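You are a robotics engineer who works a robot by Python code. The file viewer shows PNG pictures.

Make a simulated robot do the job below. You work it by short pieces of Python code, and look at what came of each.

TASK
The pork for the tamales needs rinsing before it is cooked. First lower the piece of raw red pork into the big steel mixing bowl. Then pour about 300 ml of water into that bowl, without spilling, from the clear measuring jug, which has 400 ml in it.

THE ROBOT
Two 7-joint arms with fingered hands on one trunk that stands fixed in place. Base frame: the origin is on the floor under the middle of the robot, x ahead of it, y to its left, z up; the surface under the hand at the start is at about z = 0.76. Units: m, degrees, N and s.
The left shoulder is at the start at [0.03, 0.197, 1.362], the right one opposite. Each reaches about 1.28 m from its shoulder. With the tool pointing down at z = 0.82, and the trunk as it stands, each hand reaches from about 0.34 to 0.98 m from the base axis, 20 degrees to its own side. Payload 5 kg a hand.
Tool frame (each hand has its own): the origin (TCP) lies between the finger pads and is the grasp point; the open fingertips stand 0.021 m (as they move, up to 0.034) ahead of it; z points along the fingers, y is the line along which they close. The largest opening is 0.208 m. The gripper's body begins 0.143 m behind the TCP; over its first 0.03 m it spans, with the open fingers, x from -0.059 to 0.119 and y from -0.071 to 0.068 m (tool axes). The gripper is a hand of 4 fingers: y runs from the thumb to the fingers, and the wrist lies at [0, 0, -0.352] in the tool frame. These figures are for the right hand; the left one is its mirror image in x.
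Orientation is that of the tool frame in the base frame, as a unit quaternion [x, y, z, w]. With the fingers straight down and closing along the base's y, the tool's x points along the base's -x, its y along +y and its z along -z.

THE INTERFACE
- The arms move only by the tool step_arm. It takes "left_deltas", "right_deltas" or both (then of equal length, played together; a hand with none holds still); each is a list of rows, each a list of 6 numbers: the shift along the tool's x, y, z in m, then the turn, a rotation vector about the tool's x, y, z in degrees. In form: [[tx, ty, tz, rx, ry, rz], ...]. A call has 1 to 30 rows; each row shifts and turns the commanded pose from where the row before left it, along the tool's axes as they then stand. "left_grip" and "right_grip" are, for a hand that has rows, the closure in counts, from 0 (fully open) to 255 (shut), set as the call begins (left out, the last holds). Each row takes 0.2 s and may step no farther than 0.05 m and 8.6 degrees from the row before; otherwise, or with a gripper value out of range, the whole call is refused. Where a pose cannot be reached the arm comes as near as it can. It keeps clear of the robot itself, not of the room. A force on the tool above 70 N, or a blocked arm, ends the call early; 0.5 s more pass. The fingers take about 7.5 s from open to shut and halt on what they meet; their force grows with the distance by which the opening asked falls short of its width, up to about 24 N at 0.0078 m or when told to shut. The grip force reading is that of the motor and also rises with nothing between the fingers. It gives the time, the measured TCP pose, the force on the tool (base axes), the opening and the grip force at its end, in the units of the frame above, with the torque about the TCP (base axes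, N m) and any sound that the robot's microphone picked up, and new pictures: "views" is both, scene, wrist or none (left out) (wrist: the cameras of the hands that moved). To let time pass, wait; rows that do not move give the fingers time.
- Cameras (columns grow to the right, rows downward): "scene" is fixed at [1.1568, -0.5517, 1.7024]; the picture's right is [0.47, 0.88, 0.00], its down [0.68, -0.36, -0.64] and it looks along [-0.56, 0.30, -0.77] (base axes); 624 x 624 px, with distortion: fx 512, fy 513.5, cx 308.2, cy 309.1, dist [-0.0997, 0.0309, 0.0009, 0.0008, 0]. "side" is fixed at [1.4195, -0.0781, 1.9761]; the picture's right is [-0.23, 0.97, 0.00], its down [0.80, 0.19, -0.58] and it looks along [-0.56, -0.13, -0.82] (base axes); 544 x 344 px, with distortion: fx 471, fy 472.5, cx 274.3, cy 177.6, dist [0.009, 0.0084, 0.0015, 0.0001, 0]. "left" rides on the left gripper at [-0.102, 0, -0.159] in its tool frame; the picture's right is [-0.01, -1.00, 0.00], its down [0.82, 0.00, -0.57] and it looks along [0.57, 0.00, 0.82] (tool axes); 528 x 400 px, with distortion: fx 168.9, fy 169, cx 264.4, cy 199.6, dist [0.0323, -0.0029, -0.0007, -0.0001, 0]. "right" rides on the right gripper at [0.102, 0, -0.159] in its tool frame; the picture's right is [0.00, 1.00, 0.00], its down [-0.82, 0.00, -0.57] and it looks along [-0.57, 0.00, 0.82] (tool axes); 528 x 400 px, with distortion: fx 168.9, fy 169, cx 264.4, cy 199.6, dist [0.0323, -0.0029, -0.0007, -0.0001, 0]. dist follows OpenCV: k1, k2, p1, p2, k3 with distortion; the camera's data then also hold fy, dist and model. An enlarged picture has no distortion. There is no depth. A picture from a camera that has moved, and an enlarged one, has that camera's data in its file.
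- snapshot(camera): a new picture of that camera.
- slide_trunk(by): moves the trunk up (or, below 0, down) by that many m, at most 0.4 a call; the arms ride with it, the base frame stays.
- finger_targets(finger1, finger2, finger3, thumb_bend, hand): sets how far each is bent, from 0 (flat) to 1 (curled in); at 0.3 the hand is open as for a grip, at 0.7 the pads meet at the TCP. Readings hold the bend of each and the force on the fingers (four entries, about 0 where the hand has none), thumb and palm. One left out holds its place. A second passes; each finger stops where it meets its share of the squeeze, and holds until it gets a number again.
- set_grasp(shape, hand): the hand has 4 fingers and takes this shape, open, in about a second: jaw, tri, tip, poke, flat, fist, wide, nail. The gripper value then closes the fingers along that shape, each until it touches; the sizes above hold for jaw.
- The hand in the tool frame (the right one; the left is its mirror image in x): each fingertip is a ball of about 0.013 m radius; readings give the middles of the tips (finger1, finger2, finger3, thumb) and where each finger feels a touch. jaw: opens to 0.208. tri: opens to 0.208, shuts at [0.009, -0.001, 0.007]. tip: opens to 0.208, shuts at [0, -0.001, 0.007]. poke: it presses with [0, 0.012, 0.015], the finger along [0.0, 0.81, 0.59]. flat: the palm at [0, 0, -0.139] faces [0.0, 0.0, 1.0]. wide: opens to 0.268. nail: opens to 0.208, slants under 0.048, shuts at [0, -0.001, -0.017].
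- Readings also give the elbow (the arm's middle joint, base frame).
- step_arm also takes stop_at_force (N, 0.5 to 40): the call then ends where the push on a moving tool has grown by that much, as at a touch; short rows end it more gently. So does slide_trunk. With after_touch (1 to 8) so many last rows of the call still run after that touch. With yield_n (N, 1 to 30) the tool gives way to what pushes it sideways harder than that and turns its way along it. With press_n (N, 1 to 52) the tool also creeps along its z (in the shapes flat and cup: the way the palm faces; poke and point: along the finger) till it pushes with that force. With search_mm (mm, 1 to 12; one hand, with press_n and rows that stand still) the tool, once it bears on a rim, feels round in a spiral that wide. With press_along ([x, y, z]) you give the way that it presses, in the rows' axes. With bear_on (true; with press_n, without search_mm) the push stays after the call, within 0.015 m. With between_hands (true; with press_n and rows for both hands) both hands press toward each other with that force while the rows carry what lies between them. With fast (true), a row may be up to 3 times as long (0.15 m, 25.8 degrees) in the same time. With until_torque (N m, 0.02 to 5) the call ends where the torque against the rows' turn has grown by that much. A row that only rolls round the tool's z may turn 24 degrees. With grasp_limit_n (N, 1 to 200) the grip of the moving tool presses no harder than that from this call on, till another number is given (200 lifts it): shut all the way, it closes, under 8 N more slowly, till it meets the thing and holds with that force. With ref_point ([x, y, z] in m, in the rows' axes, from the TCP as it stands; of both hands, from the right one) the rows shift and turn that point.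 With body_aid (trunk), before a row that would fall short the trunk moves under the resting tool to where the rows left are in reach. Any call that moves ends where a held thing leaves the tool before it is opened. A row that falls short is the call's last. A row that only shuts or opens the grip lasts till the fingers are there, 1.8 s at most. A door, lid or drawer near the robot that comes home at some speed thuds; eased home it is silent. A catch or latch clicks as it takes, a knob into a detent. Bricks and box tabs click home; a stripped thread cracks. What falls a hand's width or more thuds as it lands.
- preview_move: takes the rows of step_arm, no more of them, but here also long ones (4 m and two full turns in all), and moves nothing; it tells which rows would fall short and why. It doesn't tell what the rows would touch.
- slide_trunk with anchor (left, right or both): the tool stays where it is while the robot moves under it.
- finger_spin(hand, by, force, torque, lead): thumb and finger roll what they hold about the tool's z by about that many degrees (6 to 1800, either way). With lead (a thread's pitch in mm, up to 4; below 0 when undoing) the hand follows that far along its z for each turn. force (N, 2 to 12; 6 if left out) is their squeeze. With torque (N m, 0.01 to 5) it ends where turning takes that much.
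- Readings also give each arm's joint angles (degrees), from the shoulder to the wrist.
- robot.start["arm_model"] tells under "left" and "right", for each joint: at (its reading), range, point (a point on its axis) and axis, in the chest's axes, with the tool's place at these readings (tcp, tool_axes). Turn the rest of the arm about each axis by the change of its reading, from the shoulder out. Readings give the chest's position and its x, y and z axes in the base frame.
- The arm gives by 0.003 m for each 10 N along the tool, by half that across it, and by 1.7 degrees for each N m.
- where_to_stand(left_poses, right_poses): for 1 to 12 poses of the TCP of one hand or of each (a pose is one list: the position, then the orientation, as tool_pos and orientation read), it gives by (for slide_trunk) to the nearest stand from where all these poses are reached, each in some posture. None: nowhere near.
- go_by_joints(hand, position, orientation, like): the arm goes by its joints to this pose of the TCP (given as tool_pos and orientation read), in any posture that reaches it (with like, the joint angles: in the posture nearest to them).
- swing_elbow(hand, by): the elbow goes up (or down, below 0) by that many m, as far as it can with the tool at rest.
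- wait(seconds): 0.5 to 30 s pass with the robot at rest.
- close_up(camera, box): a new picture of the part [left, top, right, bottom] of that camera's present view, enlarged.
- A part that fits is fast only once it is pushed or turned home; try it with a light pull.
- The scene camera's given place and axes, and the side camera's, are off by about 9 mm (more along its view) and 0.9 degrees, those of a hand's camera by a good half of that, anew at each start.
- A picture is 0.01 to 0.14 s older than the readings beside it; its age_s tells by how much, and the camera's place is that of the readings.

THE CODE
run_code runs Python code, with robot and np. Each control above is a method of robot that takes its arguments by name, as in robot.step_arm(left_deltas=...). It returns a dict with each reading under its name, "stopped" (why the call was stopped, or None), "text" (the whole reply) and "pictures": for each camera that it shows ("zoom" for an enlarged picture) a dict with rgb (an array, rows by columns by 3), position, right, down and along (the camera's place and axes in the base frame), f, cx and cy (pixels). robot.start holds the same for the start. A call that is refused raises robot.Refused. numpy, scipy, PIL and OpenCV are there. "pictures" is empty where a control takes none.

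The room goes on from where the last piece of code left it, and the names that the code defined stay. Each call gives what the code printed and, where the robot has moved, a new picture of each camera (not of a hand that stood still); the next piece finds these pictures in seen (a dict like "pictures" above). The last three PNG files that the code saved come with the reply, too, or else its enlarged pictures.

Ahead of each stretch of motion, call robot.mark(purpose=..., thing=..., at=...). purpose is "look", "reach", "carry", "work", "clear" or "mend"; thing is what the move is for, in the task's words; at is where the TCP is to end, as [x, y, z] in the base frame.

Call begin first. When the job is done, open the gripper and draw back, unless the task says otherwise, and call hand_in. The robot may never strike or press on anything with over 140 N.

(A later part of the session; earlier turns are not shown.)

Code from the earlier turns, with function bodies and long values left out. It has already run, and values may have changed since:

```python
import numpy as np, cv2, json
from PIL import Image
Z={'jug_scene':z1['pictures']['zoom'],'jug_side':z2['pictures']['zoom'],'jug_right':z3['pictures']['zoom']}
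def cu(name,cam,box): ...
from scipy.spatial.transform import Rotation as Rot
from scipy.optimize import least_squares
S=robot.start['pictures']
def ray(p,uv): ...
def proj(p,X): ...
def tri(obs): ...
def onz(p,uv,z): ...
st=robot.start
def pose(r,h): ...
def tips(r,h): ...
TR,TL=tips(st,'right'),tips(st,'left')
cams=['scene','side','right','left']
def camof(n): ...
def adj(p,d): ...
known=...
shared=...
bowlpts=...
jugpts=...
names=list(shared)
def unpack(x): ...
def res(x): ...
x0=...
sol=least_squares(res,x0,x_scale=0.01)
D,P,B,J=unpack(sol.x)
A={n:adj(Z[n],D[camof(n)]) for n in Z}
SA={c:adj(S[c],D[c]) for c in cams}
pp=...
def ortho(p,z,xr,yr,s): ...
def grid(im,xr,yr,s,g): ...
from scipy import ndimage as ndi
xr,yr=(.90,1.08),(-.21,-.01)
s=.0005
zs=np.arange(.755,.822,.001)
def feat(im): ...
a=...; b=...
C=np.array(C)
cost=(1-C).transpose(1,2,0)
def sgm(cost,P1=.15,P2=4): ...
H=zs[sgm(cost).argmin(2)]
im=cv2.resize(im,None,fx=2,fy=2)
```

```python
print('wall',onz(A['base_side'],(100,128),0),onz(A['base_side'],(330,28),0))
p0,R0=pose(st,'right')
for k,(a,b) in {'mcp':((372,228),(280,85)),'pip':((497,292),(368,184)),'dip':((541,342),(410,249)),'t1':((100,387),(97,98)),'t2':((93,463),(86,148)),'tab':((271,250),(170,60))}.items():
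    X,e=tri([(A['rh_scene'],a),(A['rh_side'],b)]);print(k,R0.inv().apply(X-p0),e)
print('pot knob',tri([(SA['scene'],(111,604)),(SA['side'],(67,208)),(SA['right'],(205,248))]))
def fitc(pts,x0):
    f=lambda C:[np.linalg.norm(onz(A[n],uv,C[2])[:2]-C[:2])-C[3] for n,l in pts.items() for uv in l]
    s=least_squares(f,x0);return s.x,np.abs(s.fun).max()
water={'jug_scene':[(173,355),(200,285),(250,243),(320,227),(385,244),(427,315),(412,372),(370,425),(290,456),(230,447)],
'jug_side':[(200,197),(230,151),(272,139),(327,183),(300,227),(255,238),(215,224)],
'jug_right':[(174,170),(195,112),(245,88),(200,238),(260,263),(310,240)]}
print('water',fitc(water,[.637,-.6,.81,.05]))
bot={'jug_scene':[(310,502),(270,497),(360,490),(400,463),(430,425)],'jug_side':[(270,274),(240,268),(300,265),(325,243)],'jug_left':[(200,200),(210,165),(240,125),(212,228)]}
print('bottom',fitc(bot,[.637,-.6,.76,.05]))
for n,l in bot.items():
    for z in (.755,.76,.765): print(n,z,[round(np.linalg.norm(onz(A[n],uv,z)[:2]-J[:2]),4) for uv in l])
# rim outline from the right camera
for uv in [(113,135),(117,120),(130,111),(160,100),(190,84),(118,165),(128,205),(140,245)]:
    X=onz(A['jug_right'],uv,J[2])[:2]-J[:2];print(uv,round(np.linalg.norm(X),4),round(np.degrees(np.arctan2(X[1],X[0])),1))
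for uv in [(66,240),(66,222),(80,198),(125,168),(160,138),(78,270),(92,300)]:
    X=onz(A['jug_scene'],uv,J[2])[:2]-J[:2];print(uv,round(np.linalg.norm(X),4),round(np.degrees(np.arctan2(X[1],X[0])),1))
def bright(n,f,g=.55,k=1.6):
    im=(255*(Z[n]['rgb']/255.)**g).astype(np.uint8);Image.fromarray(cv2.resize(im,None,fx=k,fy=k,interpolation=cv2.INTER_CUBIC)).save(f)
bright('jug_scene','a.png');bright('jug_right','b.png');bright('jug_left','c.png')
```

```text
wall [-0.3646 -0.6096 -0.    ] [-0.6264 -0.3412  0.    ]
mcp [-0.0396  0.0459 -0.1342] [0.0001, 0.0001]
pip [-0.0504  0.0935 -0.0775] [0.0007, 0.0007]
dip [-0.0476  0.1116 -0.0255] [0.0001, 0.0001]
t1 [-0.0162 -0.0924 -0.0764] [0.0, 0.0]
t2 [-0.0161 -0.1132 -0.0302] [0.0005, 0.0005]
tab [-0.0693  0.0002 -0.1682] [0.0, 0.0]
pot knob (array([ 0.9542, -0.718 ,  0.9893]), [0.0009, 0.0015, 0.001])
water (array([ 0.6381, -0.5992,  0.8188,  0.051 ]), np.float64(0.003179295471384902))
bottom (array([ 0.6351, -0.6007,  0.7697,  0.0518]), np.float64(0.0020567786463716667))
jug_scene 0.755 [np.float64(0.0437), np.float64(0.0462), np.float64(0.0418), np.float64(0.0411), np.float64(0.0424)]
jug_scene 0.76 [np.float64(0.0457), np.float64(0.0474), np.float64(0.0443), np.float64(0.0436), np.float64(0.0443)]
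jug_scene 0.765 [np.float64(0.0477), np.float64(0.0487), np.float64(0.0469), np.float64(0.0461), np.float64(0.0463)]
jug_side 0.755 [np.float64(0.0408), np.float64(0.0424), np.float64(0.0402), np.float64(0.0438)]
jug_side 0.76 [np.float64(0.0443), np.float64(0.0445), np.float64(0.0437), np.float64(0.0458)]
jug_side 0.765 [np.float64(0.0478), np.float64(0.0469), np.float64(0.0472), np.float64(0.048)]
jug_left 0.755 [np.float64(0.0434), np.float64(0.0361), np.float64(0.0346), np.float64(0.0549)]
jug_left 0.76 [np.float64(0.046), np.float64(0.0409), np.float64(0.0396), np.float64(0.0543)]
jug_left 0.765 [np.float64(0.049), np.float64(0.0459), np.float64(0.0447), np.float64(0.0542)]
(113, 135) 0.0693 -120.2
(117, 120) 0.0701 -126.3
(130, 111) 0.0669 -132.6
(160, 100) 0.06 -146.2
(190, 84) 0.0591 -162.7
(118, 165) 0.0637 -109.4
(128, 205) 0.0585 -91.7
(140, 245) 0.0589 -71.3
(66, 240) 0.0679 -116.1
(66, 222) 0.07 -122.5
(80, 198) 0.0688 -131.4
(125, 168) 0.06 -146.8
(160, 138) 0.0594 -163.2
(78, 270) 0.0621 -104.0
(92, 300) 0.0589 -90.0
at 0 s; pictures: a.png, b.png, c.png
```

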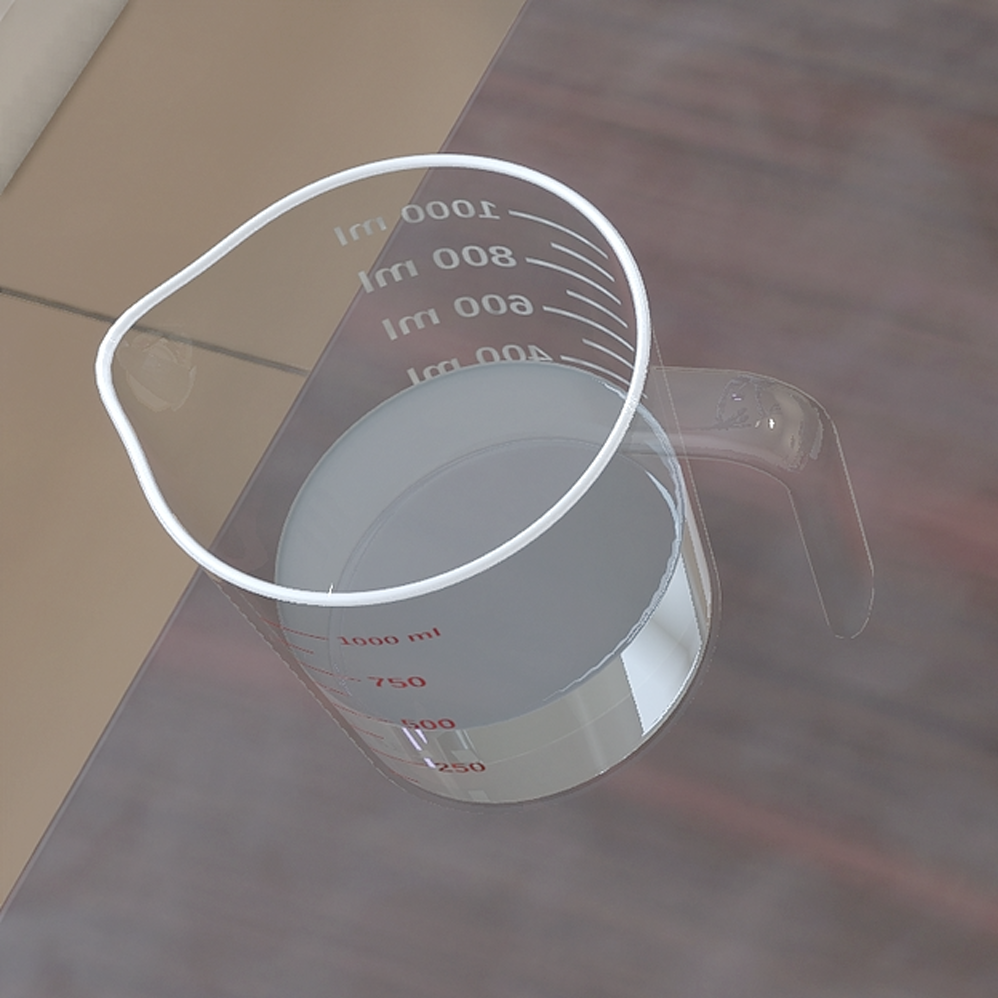

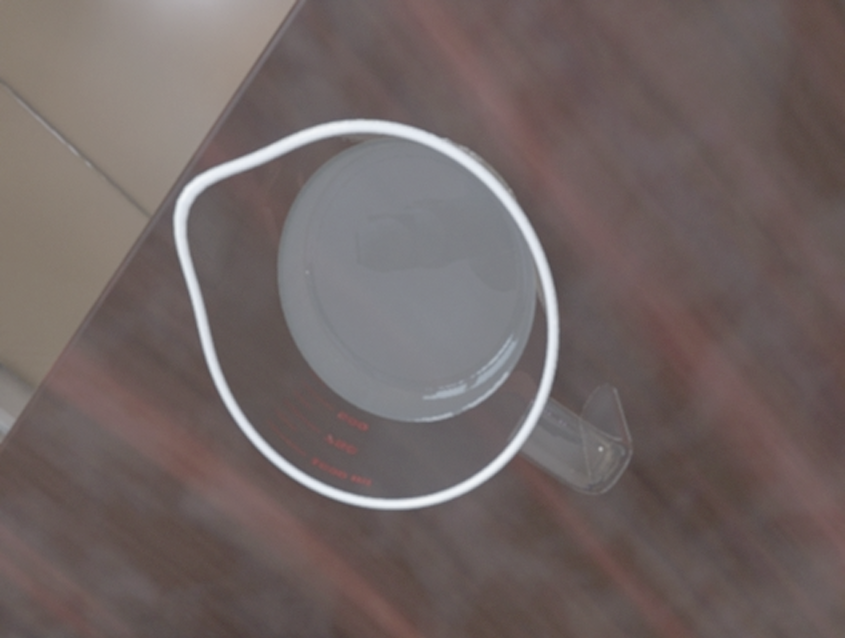

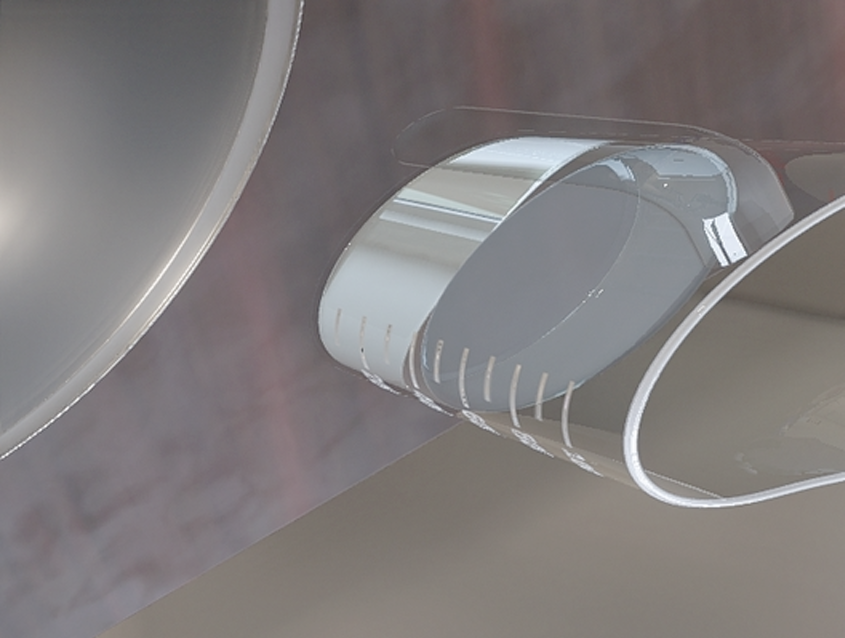

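```python
AM=st['arm_model'];CP=np.array(st['chest position']);CA=np.array(st['chest axes']).T
def fk(h,q,dz=0,pts=False):
    m=AM[h];R=np.eye(3);t=np.zeros(3);PP=[]
    for i in range(7):
        a=np.array(m['axis'][i]);a/=np.linalg.norm(a);p=np.array(m['point'][i])
        PP.append(CP+[0,0,dz]+CA@(R@p+t))
        Ri=Rot.from_rotvec(a*np.radians(q[i]-m['at'][i])).as_matrix()
        t=t+R@(p-Ri@p);R=R@Ri
    o=(CP+[0,0,dz]+CA@(R@np.array(m['tcp'])+t),Rot.from_matrix(CA@R@np.array(m['tool_axes']).T))
    return o+(PP,) if pts else o
print(fk('right',AM['right']['at'])[0],fk('right',AM['right']['at'])[1].as_quat())
def ik(h,p,R,q0,dz=0):
    lo,hi=np.array(AM[h]['range']).T
    def f(q):
        a,b=fk(h,q,dz);return np.r_[(a-p)*1000,np.degrees((b*R.inv()).as_rotvec())*5,(q-q0)*.01]
    s=least_squares(f,np.clip(q0,lo+1,hi-1),bounds=(lo,hi));return s.x,np.abs(s.fun[:6]).max()
def dirv(a): return np.array([np.cos(np.radians(a)),np.sin(np.radians(a)),0])
K=np.array([0,0,1.])
def Rdown(ydir,tilt=0,toward=0):
    y=dirv(ydir);z=-K;R=Rot.from_matrix(np.c_[np.cross(y,z),y,z])
    return Rot.from_rotvec(np.cross(-K,dirv(toward))*np.radians(tilt))*R
def Rjug(sp,pitch,camup=False): return Rdown(sp+(-90 if camup else 90),90-pitch,sp)
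def P7(p,R): return [float(v) for v in np.r_[p,R.as_quat()]]
q0=np.array(AM['right']['at'])
for tl in (4,6,7,8):
    r=robot.where_to_stand(right_poses=[P7([.982,-.095,.813],Rdown(35,tl,6))]);print(tl,r['text'])
    for dz in(-.12,-.18): print(dz,*ik('right',[.982,-.095,.813],Rdown(35,tl,6),q0,dz))
for dz in (0,-.15):
  for ph in (25,35,45):
    p=np.r_[J[:2],.835];R=Rjug(-124,ph);p=p-R.apply([0,0,.021])
    q,e=ik('right',p,R,np.r_[q0[:6],20],dz);print(dz,ph,np.round(q),round(e,2),fk('right',q,dz,True)[2][3])
    print(robot.where_to_stand(right_poses=[P7(p,R),P7([.982,-.095,.813],Rdown(35,7,6))])['text'])
```

```text
[ 0.6569 -0.532   1.1482] [-0.0002  1.     -0.0002  0.0015]
4 by: None
-0.12 [ -4.3675  91.5321  -3.6763  10.7448 -16.7327  74.5665 -27.2762] 5.882650840230156
-0.18 [ -5.6651  88.0374  -3.928   10.7559 -16.2698  78.5729 -27.3345] 4.352842540786666
6 by: None
-0.12 [ -4.5505  90.4761  -4.8565  13.083  -15.6475  72.4748 -27.041 ] 0.07222427317483378
-0.18 [ -6.3873  83.486   -6.4095  20.4362 -14.1497  72.4499 -26.3019] 0.016104851319082757
7 by: None
-0.12 [ -5.4955  85.4341  -7.5338  23.8936 -13.4344  65.8608 -25.9753] 0.010799058736511451
-0.18 [ -7.07    80.4091  -7.9756  27.0804 -12.9237  67.9664 -25.7531] 0.008424209227131049
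8 by: None
-0.12 [ -6.1374  82.997   -8.9243  29.2834 -12.3372  61.9739 -25.6003] 0.006755164293675623
-0.18 [ -7.646   78.3011  -9.1094  31.7239 -12.0839  64.49   -25.4503] 0.00586268461268806
0 25 [  6.  92. -29.  43. -46.  84.  50.] 0.0 [ 0.5015 -0.2462  1.2853]
by: None
0 35 [  5.  83. -27.  56. -44.  73.  51.] 0.0 [ 0.5056 -0.2647  1.3626]
by: None
0 45 [  6.  74. -25.  65. -42.  64.  49.] 0.0 [ 0.4967 -0.2927  1.4241]
by: None
-0.15 25 [ -0.  75. -29.  61. -48.  84.  49.] 0.0 [ 0.5028 -0.2412  1.2855]
by: None
-0.15 35 [  0.  68. -26.  68. -46.  76.  49.] 0.0 [ 0.4868 -0.2674  1.344 ]
by: None
-0.15 45 [  2.  60. -23.  74. -45.  69.  47.] 0.0 [ 0.4633 -0.2998  1.3931]
by: None
at 0 s; pictures: scene, side
```

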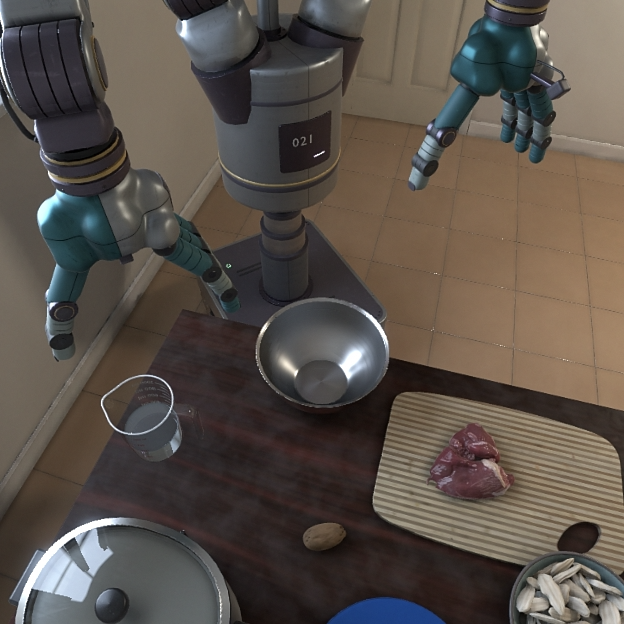

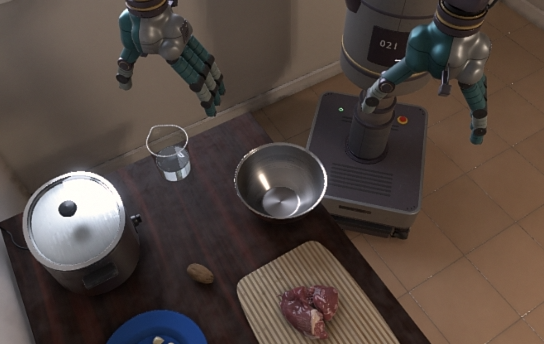

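```python
def rel(pa,Ra,pb,Rb): return [float(v) for v in np.r_[Ra.inv().apply(np.array(pb)-pa),np.degrees((Ra.inv()*Rb).as_rotvec())]]
for tl in (9,10,11,12,14,17,20):
    R=Rdown(35,tl,6);p=np.array([.985,-.095,.795])-R.apply([0,0,.021])
    r=robot.where_to_stand(right_poses=[P7(p,R)]);print(tl,r['text'])
for tl in (7,9,12):
    R=Rdown(35,tl,6);p=np.array([.985,-.095,.795])-R.apply([0,0,.021])
    print(tl,robot.preview_move(right_deltas=[rel(p0,R0,p,R)])['text'])
for tl in (5,6,7,8,9,10):
    R=Rdown(35,tl,6);p=np.array([.985,-.095,.795+.18])-R.apply([0,0,.021])
    print('raised',tl,robot.preview_move(right_deltas=[rel(p0,R0,p,R)])['text'])
for ph in (25,35):
    p=np.r_[J[:2],.835];R=Rjug(-124,ph);p=p-R.apply([0,0,.021])
    print(ph,robot.where_to_stand(right_poses=[P7(p,R)])['text'])
```

```text
9 by: None
10 by: None
11 by: None
12 by: None
14 by: -0.1
17 by: -0.1
20 by: -0.2
7 right hand would fall short: row 1 (row 1: the arm is stretched; short by 0.017 m and 1.0 degrees; the last pose is in reach with the trunk moved by -0.05 m; with body_aid the robot looks for a place from which the rows are in reach)
right fingertips at the last pose, as now bent (base frame): [[1.057, 0.002, 0.818], [1.078, -0.028, 0.821], [1.099, -0.058, 0.823], [0.886, -0.163, 0.798]]
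9 every row is in reach
right fingertips at the last pose, as now bent (base frame): [[1.056, 0.002, 0.821], [1.077, -0.028, 0.824], [1.098, -0.058, 0.827], [0.886, -0.163, 0.795]]
12 every row is in reach
right fingertips at the last pose, as now bent (base frame): [[1.054, 0.002, 0.825], [1.075, -0.028, 0.829], [1.096, -0.059, 0.833], [0.887, -0.163, 0.789]]
raised 5 right hand would fall short: row 1 (row 1: the arm is stretched; short by 0.004 m and 0.0 degrees; no clear posture reaches the last pose from here; it does with the tool turned by [9.0, -12.0, 1.0] degrees about the base axes; with body_aid the robot looks for a place from which the rows are in reach)
right fingertips at the last pose, as now bent (base frame): [[1.057, 0.003, 0.996], [1.078, -0.028, 0.997], [1.099, -0.058, 0.999], [0.886, -0.162, 0.982]]
raised 6 every row is in reach
right fingertips at the last pose, as now bent (base frame): [[1.057, 0.003, 0.997], [1.078, -0.028, 0.999], [1.099, -0.058, 1.001], [0.886, -0.162, 0.98]]
raised 7 every row is in reach
right fingertips at the last pose, as now bent (base frame): [[1.056, 0.003, 0.998], [1.077, -0.028, 1.001], [1.098, -0.058, 1.003], [0.886, -0.162, 0.978]]
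raised 8 every row is in reach
right fingertips at the last pose, as now bent (base frame): [[1.056, 0.003, 1.0], [1.077, -0.028, 1.002], [1.098, -0.058, 1.005], [0.886, -0.162, 0.977]]
raised 9 every row is in reach
right fingertips at the last pose, as now bent (base frame): [[1.055, 0.003, 1.001], [1.076, -0.028, 1.004], [1.097, -0.058, 1.007], [0.886, -0.162, 0.975]]
raised 10 every row is in reach
right fingertips at the last pose, as now bent (base frame): [[1.055, 0.003, 1.003], [1.076, -0.028, 1.006], [1.097, -0.058, 1.009], [0.886, -0.162, 0.973]]
25 by: -0.2
35 by: -0.2
at 0 s; pictures: scene, side
```

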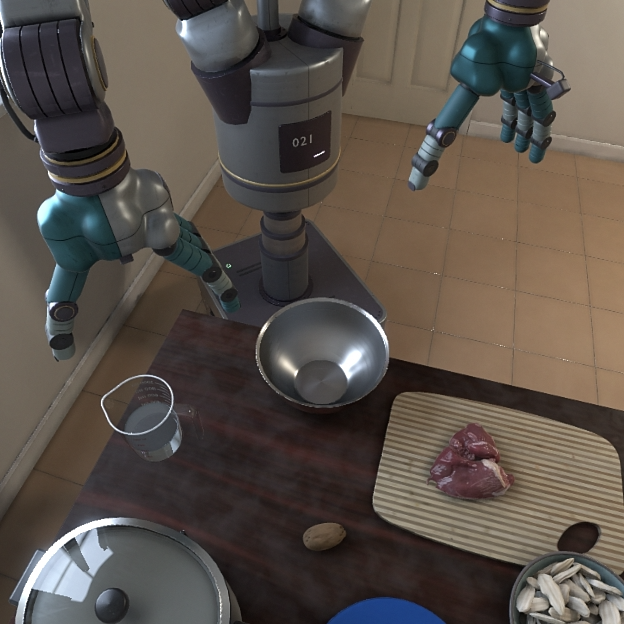

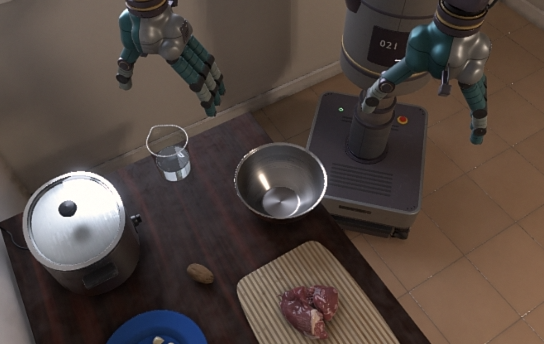

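```python
from scipy.interpolate import PchipInterpolator
from scipy.spatial.transform import Slerp
def show(r,h='right'):
    print('t',r['t'],'stopped',r['stopped'])
    for k in r:
        if k.startswith(h+'_') : print(' ',k,r[k])
    for k in r:
        if not k.startswith(('left_','right_')) and k not in('text','t','stopped','pictures','chest axes'): print(' ',k,r[k])
def path(way,vmax=.035,wmax=6.,ramp=3,nmin=3):
    # smooth path through poses, eased at both ends; gives a list of poses, one per row
    ps=np.array([w[0] for w in way],float);Rs=Rot.concatenate([w[1] for w in way])
    d=[max(np.linalg.norm(ps[i+1]-ps[i])/vmax,np.degrees((Rs[i].inv()*Rs[i+1]).magnitude())/wmax,1e-3) for i in range(len(ps)-1)]
    u=np.r_[0,np.cumsum(d)]
    fp=PchipInterpolator(u,ps);fr=PchipInterpolator(u,(Rs*Rs[0].inv()).as_rotvec())
    uu=np.linspace(0,u[-1],400);PP=fp(uu);RR=Rot.from_rotvec(fr(uu))*Rs[0]
    ds=np.maximum(np.linalg.norm(np.diff(PP,axis=0),axis=1)/vmax,np.degrees((RR[:-1].inv()*RR[1:]).magnitude())/wmax)+1e-9
    s=np.r_[0,np.cumsum(ds)];n=nmin
    while True:
        i=np.arange(n)+.5;v=np.minimum(1,np.minimum(i,n-i)/ramp)
        if v.sum()>=s[-1]:break
        n+=1
    ui=np.interp(np.cumsum(v)/v.sum()*s[-1],s,uu)
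    return [(fp(a),Rot.from_rotvec(fr(a))*Rs[0]) for a in ui]
def rows_of(start,poses):
    out=[];a=start
    for b in poses: out.append(rel(a[0],a[1],b[0],b[1]));a=b
    return out
Rp=Rdown(35,7,6);Cp=np.array([.985,-.095,.793]);Gp=Cp-Rp.apply([0,0,.021])
robot.mark(purpose='reach',thing='piece of raw red pork',at=[float(v) for v in Gp])
r=robot.slide_trunk(by=-.15);show(r);print(r['left_tool_pos'])
cur=pose(r,'right')
way=[cur,(np.array([.88,-.24,.975]),Rdown(50,5,6)),(Gp+[-.006,-.003,.085],Rp)]
ps=path(way,vmax=.045);rw=rows_of(cur,ps);print(len(rw))
print(robot.preview_move(right_deltas=rw+[rel(*ps[-1],Gp,Rp)])['text'])
q,e=ik('right',Gp,Rp,np.array(r['right_joint angles']),-.15);print(q,fk('right',q,-.15,True)[2])
```

```text
t 2.5 stopped None
  right_tool_pos [0.6612, -0.5329, 0.9927]
  right_orientation [0.0, 1.0, 0.001, -0.001]
  right_contact_force [0.4, 0.5, 0.1]
  right_wrist_torque [0.01, -0.04, 0.02]
  right_width 0.2078
  right_grasp_force 0.0
  right_shape jaw
  right_bend [0.3, 0.3, 0.3, 0.3]
  right_finger forces [0.0, 0.1, 0.0, 0.1, 0.0, 0.0]
  right_fingertips [[0.0378, 0.1158, 0.0094], [0.0003, 0.1157, 0.0088], [-0.0374, 0.1158, 0.0091], [0.0002, -0.1195, 0.0059]]
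  right_joint angles [21.0, 28.5, -3.0, 87.7, -20.1, 57.1, -103.6]
  right_elbow [0.2772, -0.4275, 1.5588]
  trunk travel left (down, up) [-0.065, 0.425]
  chest position [0.0044, -0.0014, 1.21]
[0.649, 0.0648, 1.0463]
16
every row is in reach
right fingertips at the last pose, as now bent (base frame): [[1.056, 0.001, 0.817], [1.077, -0.029, 0.819], [1.098, -0.059, 0.822], [0.886, -0.164, 0.797]]
[ -6.2891  82.7752  -7.7392  25.6794 -13.1896  66.8677 -25.8567] [array([ 0.03  , -0.1355,  1.0458]), array([ 0.03  , -0.1965,  1.213 ]), array([ 0.1716, -0.188 ,  1.2353]), array([ 0.5078, -0.1586,  1.2458]), array([ 0.6549, -0.1449,  1.2469]), array([ 0.9397, -0.0998,  1.1634]), array([ 0.9482, -0.0989,  1.0939])]
at 2 s; pictures: scene, right, left, side
```

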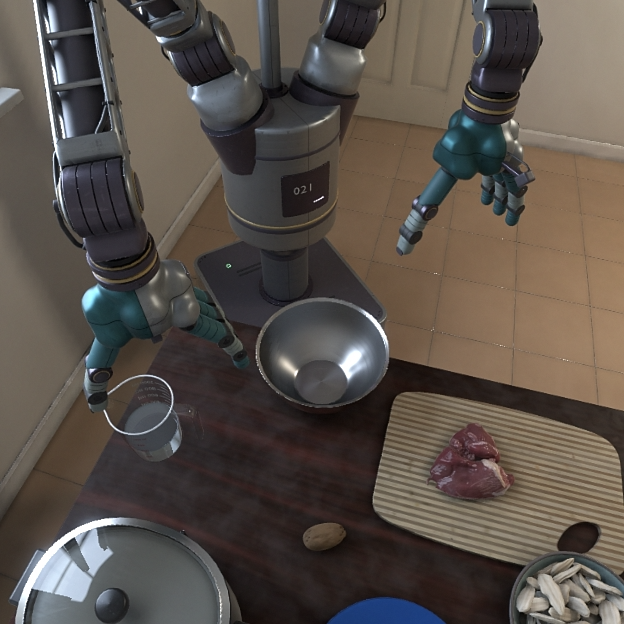

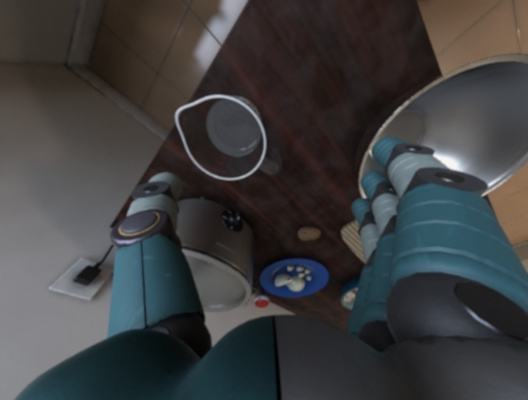

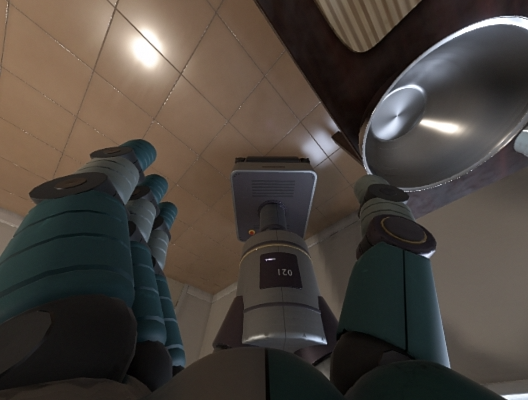

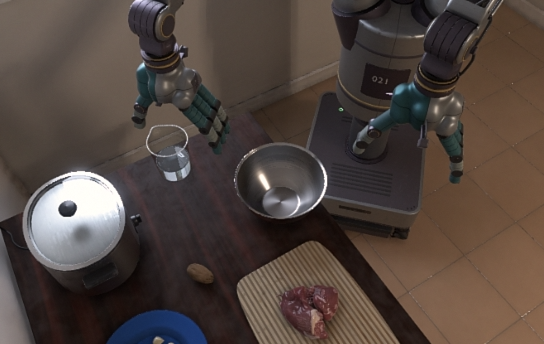

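```python
cu('jug2_right','right',[160,80,300,190])
r=robot.step_arm(right_deltas=rw,right_grip=45);show(r);cmd=ps[-1]
print('cmd',cmd[0],cmd[1].as_quat());print(tips(r,'right'))
cu('pork_right','right',[185,115,345,245])
```

```text
t 6.9 stopped None
  right_tool_pos [0.9739, -0.099, 0.9001]
  right_orientation [0.461, 0.885, 0.033, 0.05]
  right_contact_force [-0.5, -0.8, -0.1]
  right_wrist_torque [0.05, -0.03, 0.03]
  right_width 0.1701
  right_grasp_force 0.1
  right_shape jaw
  right_bend [0.37, 0.37, 0.37, 0.37]
  right_finger forces [0.0, 0.0, 0.1, 0.0, 0.1, 0.0]
  right_fingertips [[0.0373, 0.0994, 0.008], [-0.0001, 0.0987, 0.0078], [-0.0372, 0.099, 0.0078], [-0.0001, -0.1012, 0.0068]]
  right_joint angles [-9.3, 72.4, -9.7, 36.0, -11.5, 67.1, -25.4]
  right_elbow [0.4959, -0.1697, 1.3316]
  right joints allow a turn about the tool's z of [210.0, -150.0]
  trunk travel left (down, up) [-0.065, 0.425]
  chest position [0.0053, 0.0001, 1.211]
cmd [ 0.9765 -0.0983  0.8988] [0.4609 0.8854 0.0337 0.0509]
[[ 1.0344 -0.0114  0.9004]
 [ 1.0551 -0.0425  0.9027]
 [ 1.0765 -0.0727  0.9049]
 [ 0.8925 -0.1569  0.8828]]
at 7 s; pictures: scene, right, side, 053_zoom.png, 055_zoom.png
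```

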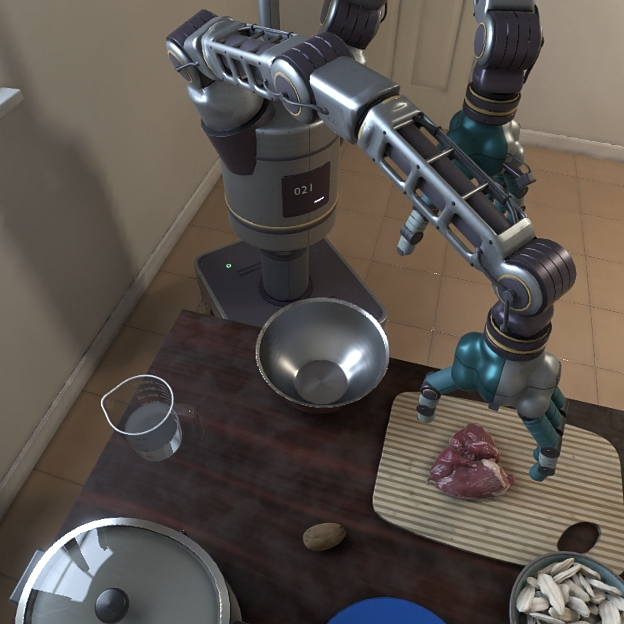

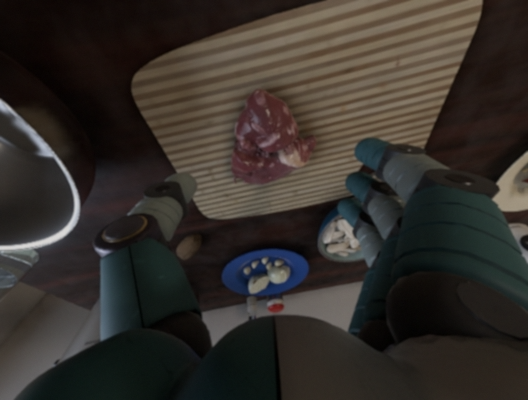

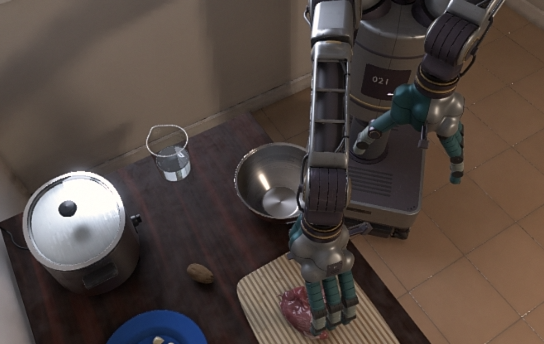

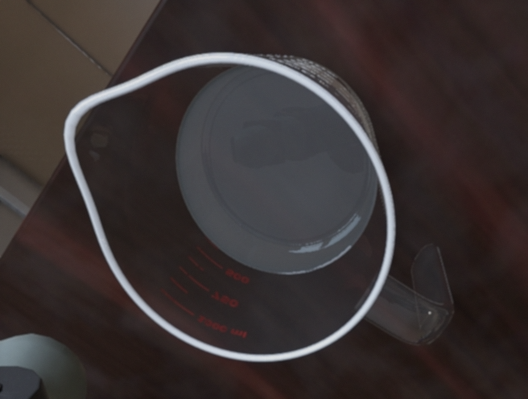

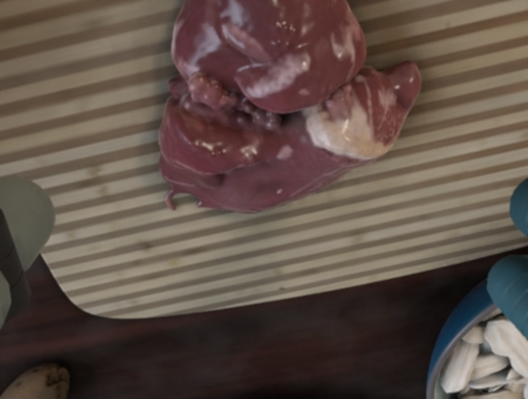

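```python
Dt={h:np.r_[pose(st,h)[1].inv().apply(D[h][:3]),pose(st,h)[1].inv().apply(D[h][3:])] for h in('left','right')}
def fix(p,c,r):
    if c in('scene','side'): return adj(p,D[c])
    R=pose(r,c)[1];return adj(p,np.r_[R.apply(Dt[c][:3]),R.apply(Dt[c][3:])])
def zoom(name,cam,box):
    cu(name,cam,box);A[name]=fix(Z[name],cam,r);return A[name]
def overlay(p,pts,f,g=.7,k=1.5,rad=None,lines=()):
    im=cv2.resize((255*(p['rgb']/255.)**g).astype(np.uint8),None,fx=k,fy=k,interpolation=cv2.INTER_CUBIC)
    for X in pts:
        uv=(proj(p,X)[0]+.5)*k-.5;rr=3 if rad is None else int(rad*p['f']*k/((X-p['position'])@p['along']))
        cv2.circle(im,tuple(int(round(v)) for v in uv),rr,(0,255,0),1)
    for L in lines:
        uv=(proj(p,L)+.5)*k-.5;cv2.polylines(im,[np.round(uv).astype(np.int32)],False,(255,255,0),1)
    Image.fromarray(im).save(f)
PK=[tri([(A['pork_scene'],a),(A['pork_side'],b)])[0] for a,b in pp.values()]
overlay(zoom('pork2_right','right',[200,80,350,195]),PK,'a.png')
overlay(zoom('h2_scene','scene',[405,360,575,530]),tips(r,'right'),'b.png',rad=.013)
overlay(zoom('h2_side','side',[240,245,396,344]),tips(r,'right'),'c.png',rad=.013)
```

```text
at 7 s; pictures: a.png, b.png, c.png
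```

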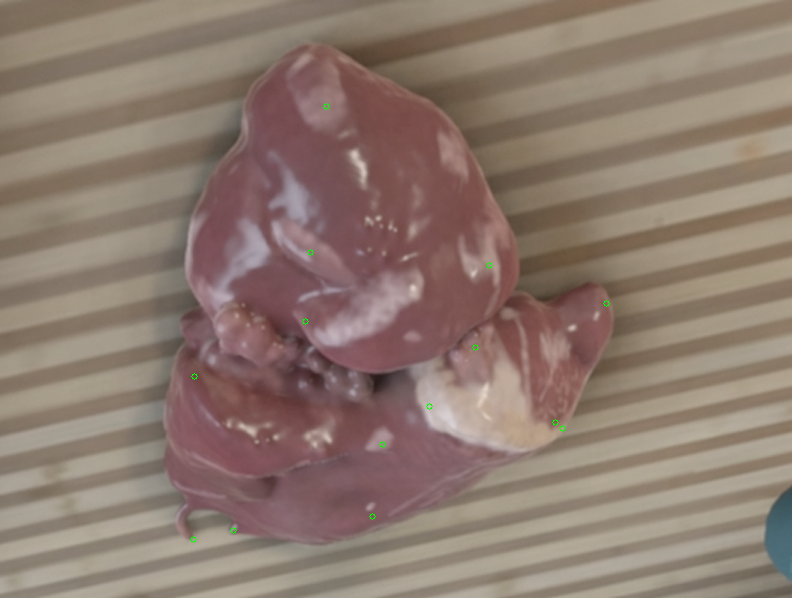

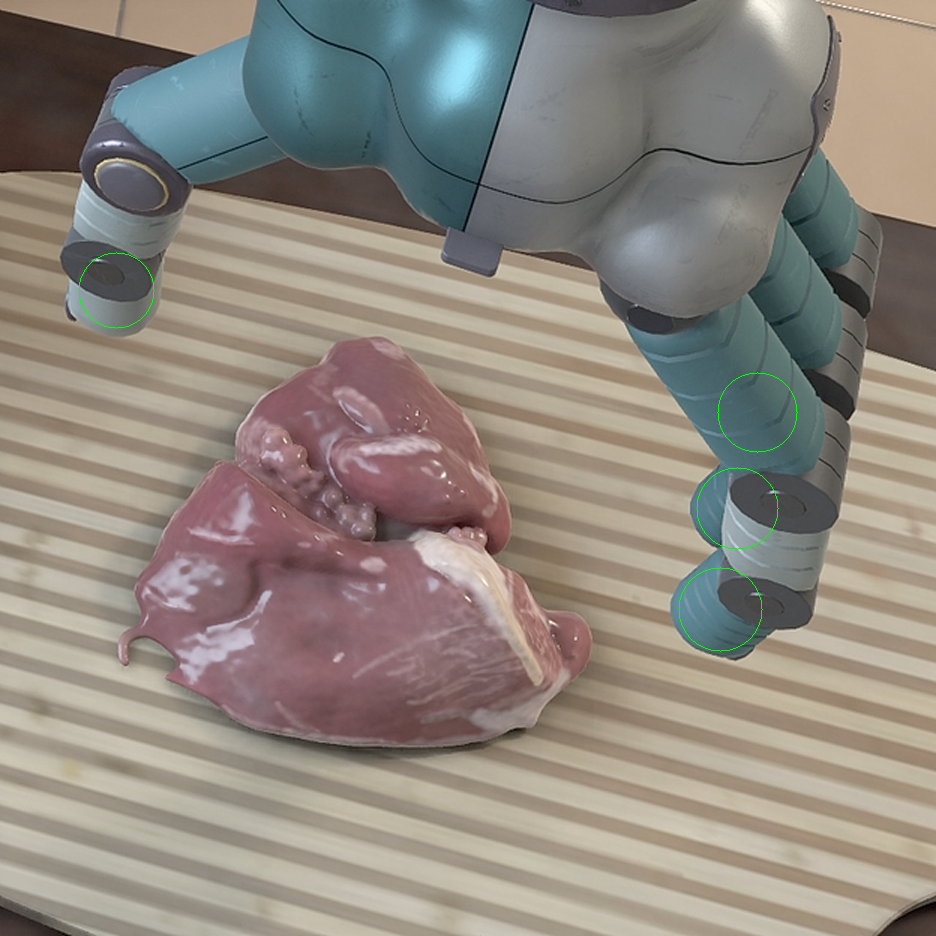

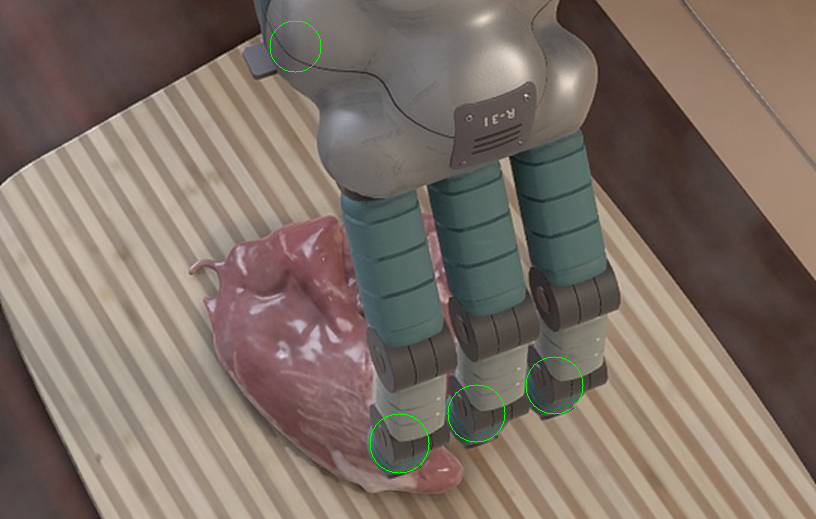

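```python
def pmask(p):
    im=cv2.GaussianBlur(p['rgb'],(0,0),1).astype(float)
    m=((im[...,1]-im[...,2])/(im[...,0]+1)<.07)&(im[...,0]>50)
    m=ndi.binary_closing(m,iterations=4);l,n=ndi.label(m);m=l==l[m.shape[0]//2+30,m.shape[1]//2-20]
    return ndi.binary_fill_holes(m)
M={n:pmask(A[n]) for n in('pork_scene','pork_side','pork2_right')}
cv2.fillPoly(M['pork2_right'].view(np.uint8),[np.array([(275,245),(330,235),(372,288),(345,301),(300,292)])],1)
xs=np.arange(.90,1.08,.002);ys=np.arange(-.21,-.01,.002);zz=np.arange(.770,.82,.002)
V=np.stack(np.meshgrid(xs,ys,zz,indexing='ij'),-1).reshape(-1,3);ok=np.ones(len(V),bool)
for n,m in M.items():
    uv=np.round(proj(A[n],V)).astype(int);ins=(uv[:,0]>=0)&(uv[:,1]>=0)&(uv[:,0]<m.shape[1])&(uv[:,1]<m.shape[0])
    ok&=ins&m[np.clip(uv[:,1],0,m.shape[0]-1),np.clip(uv[:,0],0,m.shape[1]-1)]
Hs=ndi.gaussian_filter(ndi.median_filter(H,15),3)
ok&=V[:,2]<=Hs[np.clip(((V[:,0]-.9)/.0005).astype(int),0,H.shape[0]-1),np.clip(((V[:,1]+.21)/.0005).astype(int),0,H.shape[1]-1)]+.001
V=V[ok];print('vol ml',len(V)*8e-3,'com',V.mean(0))
def contacts(p,R):
    out=[]
    T=R.inv().apply(V-p)
    for x,z,rad,sg in((.037,.008,.013,1),(0,.008,.013,1),(-.037,.008,.013,1),(0,.0065,.015,-1)):
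        d2=(T[:,0]-x)**2+(T[:,2]-z)**2;m=d2<rad**2
        if not m.any(): out.append(None);continue
        yy=sg*T[m,1]+np.sqrt(rad**2-d2[m]);k=yy>yy.max()-.0012
        c=np.array([x,sg*yy.max(),z]);n=c-T[m][k].mean(0);n=R.apply(n/np.linalg.norm(n))
        out.append((round(float(c[1]),3),int(np.degrees(np.arctan2(n[1],n[0]))),int(np.degrees(np.arcsin(n[2])))))
    return out
for yaw in (15,25,35,45):
    for off in(-.012,-.006,0,.006):
        p=np.array([.985,-.095,.8005])+off*dirv(yaw-90)
        print(yaw,off,contacts(p,Rdown(yaw,7,6)))
Image.fromarray(np.hstack([cv2.resize(m.astype(np.uint8)*255,(400,400)) for m in M.values()])).save('a.png')
```

```text
vol ml 426.48 com [ 0.9815 -0.0944  0.7855]
15 -0.012 [(0.036, 45, 12), (0.073, 30, 28), (0.06, -23, 30), (-0.076, -156, 10)]
15 -0.006 [(0.039, 44, 10), (0.074, 8, 30), (0.056, -5, 30), (-0.075, -151, 17)]
15 0 [(0.042, 37, 17), (0.073, 7, 17), (0.052, -17, 37), (-0.073, -137, 20)]
15 0.006 [(0.056, 71, 23), (0.072, 2, 23), (0.048, -19, 34), (-0.072, -174, 24)]
25 -0.012 [(0.039, 63, 14), (0.067, 72, 41), (0.065, -5, 30), (-0.071, -134, 19)]
25 -0.006 [(0.043, 49, 12), (0.072, 56, 39), (0.061, -25, 31), (-0.072, -171, 25)]
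25 0 [(0.045, 45, 10), (0.074, 34, 29), (0.052, -23, 34), (-0.074, -172, 12)]
25 0.006 [(0.048, 39, 15), (0.075, 14, 28), (0.047, -17, 31), (-0.075, -164, 6)]
35 -0.012 [(0.042, 68, 31), (0.061, 77, 22), (0.068, 5, 21), (-0.073, -169, 10)]
35 -0.006 [(0.046, 68, 18), (0.065, 65, 34), (0.065, -2, 25), (-0.075, -161, 6)]
35 0 [(0.049, 56, 16), (0.069, 74, 42), (0.059, -3, 36), (-0.077, -156, 4)]
35 0.006 [(0.051, 44, 8), (0.073, 56, 37), (0.05, -26, 33), (-0.078, -159, 11)]
45 -0.012 [(0.047, 64, 21), (0.055, 38, 16), (0.069, 36, 31), (-0.076, -152, 6)]
45 -0.006 [(0.05, 71, 36), (0.058, 93, 22), (0.068, 13, 28), (-0.079, -157, 12)]
45 0 [(0.052, 70, 31), (0.063, 78, 24), (0.062, 8, 20), (-0.082, -150, 20)]
45 0.006 [(0.054, 61, 13), (0.066, 65, 39), (0.058, -8, 21), (-0.083, -143, 28)]
at 7 s; pictures: a.png
```

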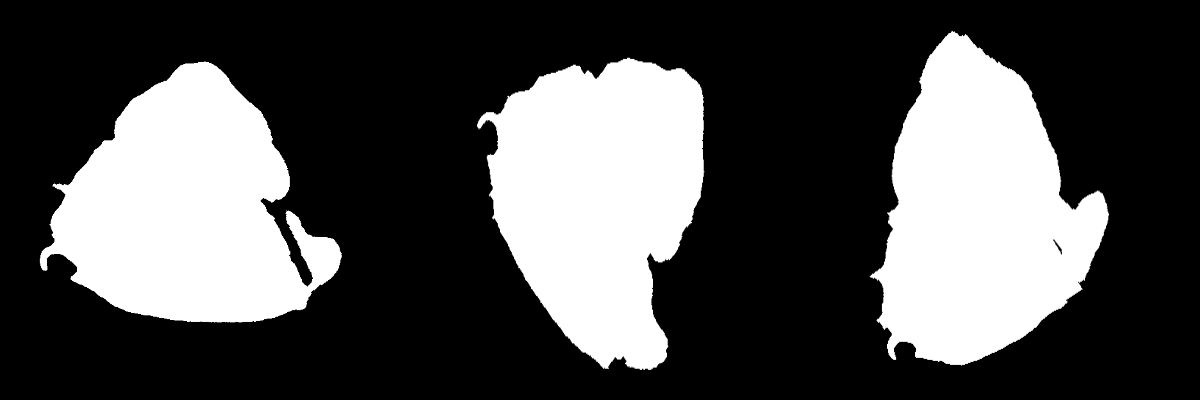

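```python
Rp=Rdown(35,6.5,6);Gp=np.array([.979,-.0932,.8025])
cur=pose(r,'right');ps=path([cur,(Gp,Rp)],vmax=.02);rw=rows_of(cur,ps)
print(len(rw),robot.preview_move(right_deltas=rw)['text'])
robot.mark(purpose='reach',thing='piece of raw red pork',at=[float(v) for v in Gp])
r=robot.step_arm(right_deltas=rw,right_grip=62);show(r);print(tips(r,'right'))
overlay(zoom('h3_scene','scene',[400,385,560,545]),tips(r,'right'),'b.png',rad=.013)
```

```text
8 every row is in reach
right fingertips at the last pose, as now bent (base frame): [[1.041, -0.005, 0.803], [1.062, -0.036, 0.805], [1.084, -0.066, 0.807], [0.9, -0.151, 0.787]]
t 9.5 stopped None
  right_tool_pos [0.9808, -0.0931, 0.8017]
  right_orientation [0.461, 0.885, 0.032, 0.049]
  right_contact_force [-0.2, 0.2, 0.6]
  right_wrist_torque [0.03, 0.05, 0.01]
  right_width 0.1568
  right_grasp_force 0.0
  right_shape jaw
  right_bend [0.4, 0.4, 0.4, 0.4]
  right_finger forces [0.0, 0.1, 0.1, 0.1, 0.2, 0.0]
  right_fingertips [[0.0369, 0.0906, 0.0083], [-0.0007, 0.0918, 0.0075], [-0.0374, 0.09, 0.0079], [0.0006, -0.0941, 0.0048]]
  right_joint angles [-7.0, 81.5, -9.5, 29.2, -11.5, 64.8, -25.7]
  right_elbow [0.5065, -0.1584, 1.2575]
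  right joints allow a turn about the tool's z of [200.0, -150.0]
  trunk travel left (down, up) [-0.065, 0.425]
  chest position [0.0055, 0.0002, 1.211]
[[ 1.0344 -0.0109  0.8006]
 [ 1.0568 -0.041   0.8036]
 [ 1.0762 -0.0721  0.8052]
 [ 0.9045 -0.1464  0.7873]]
at 10 s; pictures: scene, right, side, b.png
```

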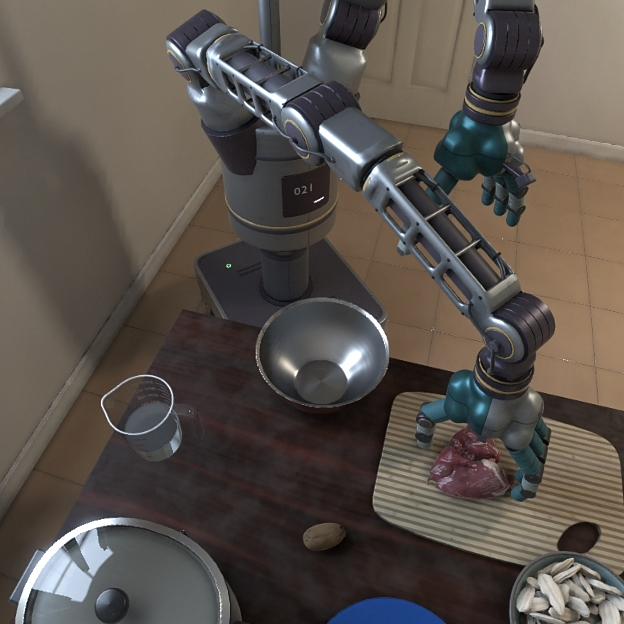

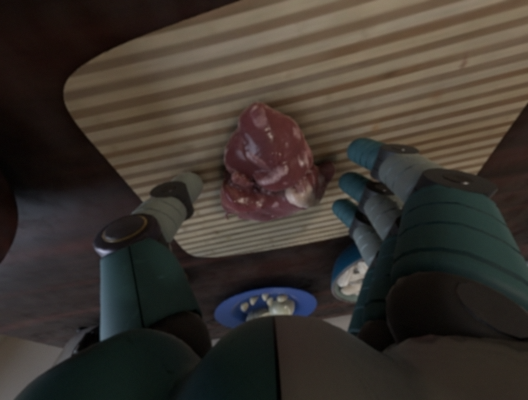

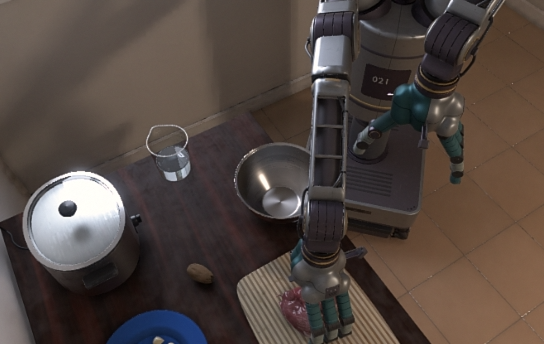

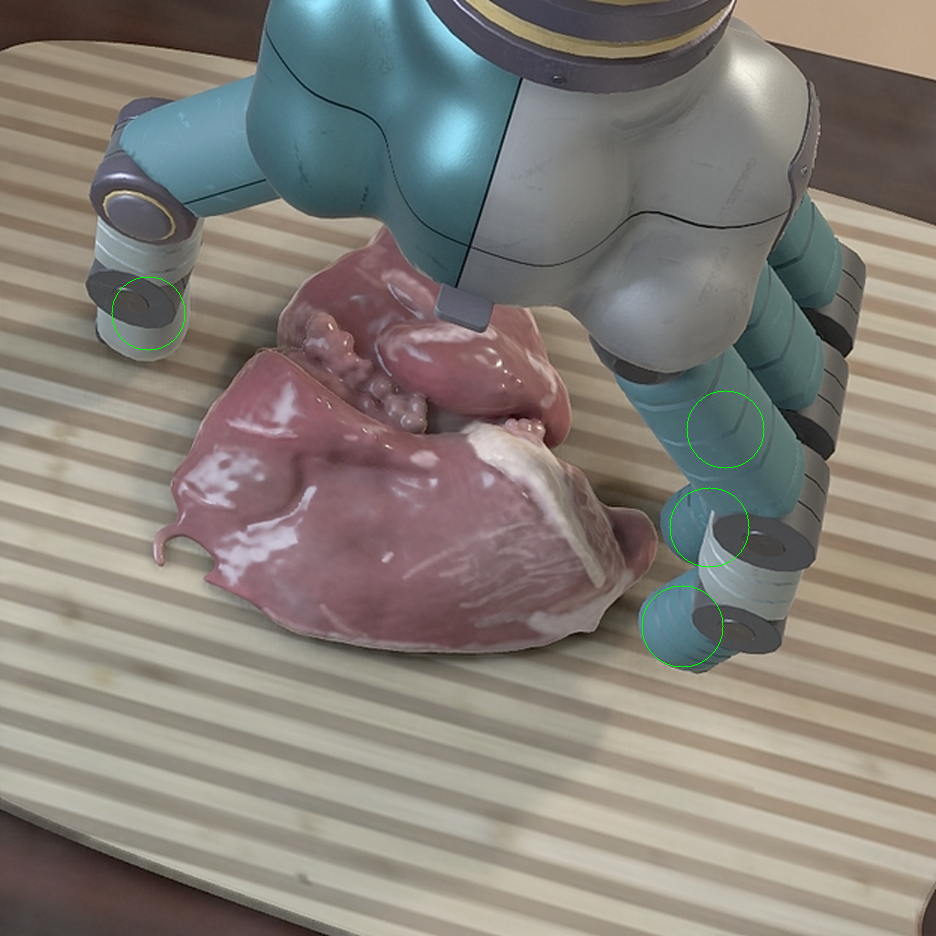

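```python
cur=pose(r,'right');d=[float(v) for v in cur[1].inv().apply([0,0,-.0007])]+[0,0,0]
r=robot.step_arm(right_deltas=[d]*6+[[0]*6]*8,right_grip=255);show(r);print(tips(r,'right'))
overlay(zoom('h3_scene','scene',[400,385,560,545]),tips(r,'right'),'b.png',rad=.013)
overlay(zoom('h3_right','right',[170,90,370,240]),tips(r,'right'),'c.png',rad=.013)
```

```text
t 16.7 stopped None
  right_tool_pos [0.982, -0.0912, 0.8028]
  right_orientation [0.461, 0.885, 0.037, 0.05]
  right_contact_force [1.4, 3.5, 7.8]
  right_mean force [1.92, 3.58, 7.36]
  right_wrist_torque [0.1, -0.19, 0.02]
  right_width 0.068
  right_grasp_force 24.4
  right_shape jaw
  right_bend [0.63, 0.56, 0.56, 0.56]
  right_finger forces [0.0, 0.0, 0.1, 0.0, 0.0, 0.0]
  right_fingertips [[0.0377, 0.0302, 0.008], [-0.0004, 0.051, 0.0079], [-0.0375, 0.0501, 0.0085], [-0.0003, -0.0505, 0.0049]]
  right_joint angles [-7.0, 81.1, -9.4, 30.2, -11.4, 63.7, -25.6]
  right_elbow [0.507, -0.16, 1.2592]
  right joints allow a turn about the tool's z of [200.0, -150.0]
  trunk travel left (down, up) [-0.065, 0.425]
  chest position [0.005, 0.0005, 1.211]
[[ 0.986  -0.0429  0.7962]
 [ 1.0246 -0.0622  0.8007]
 [ 1.0451 -0.0931  0.802 ]
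 [ 0.9417 -0.1202  0.7923]]
at 17 s; pictures: scene, right, side, b.png, c.png
```

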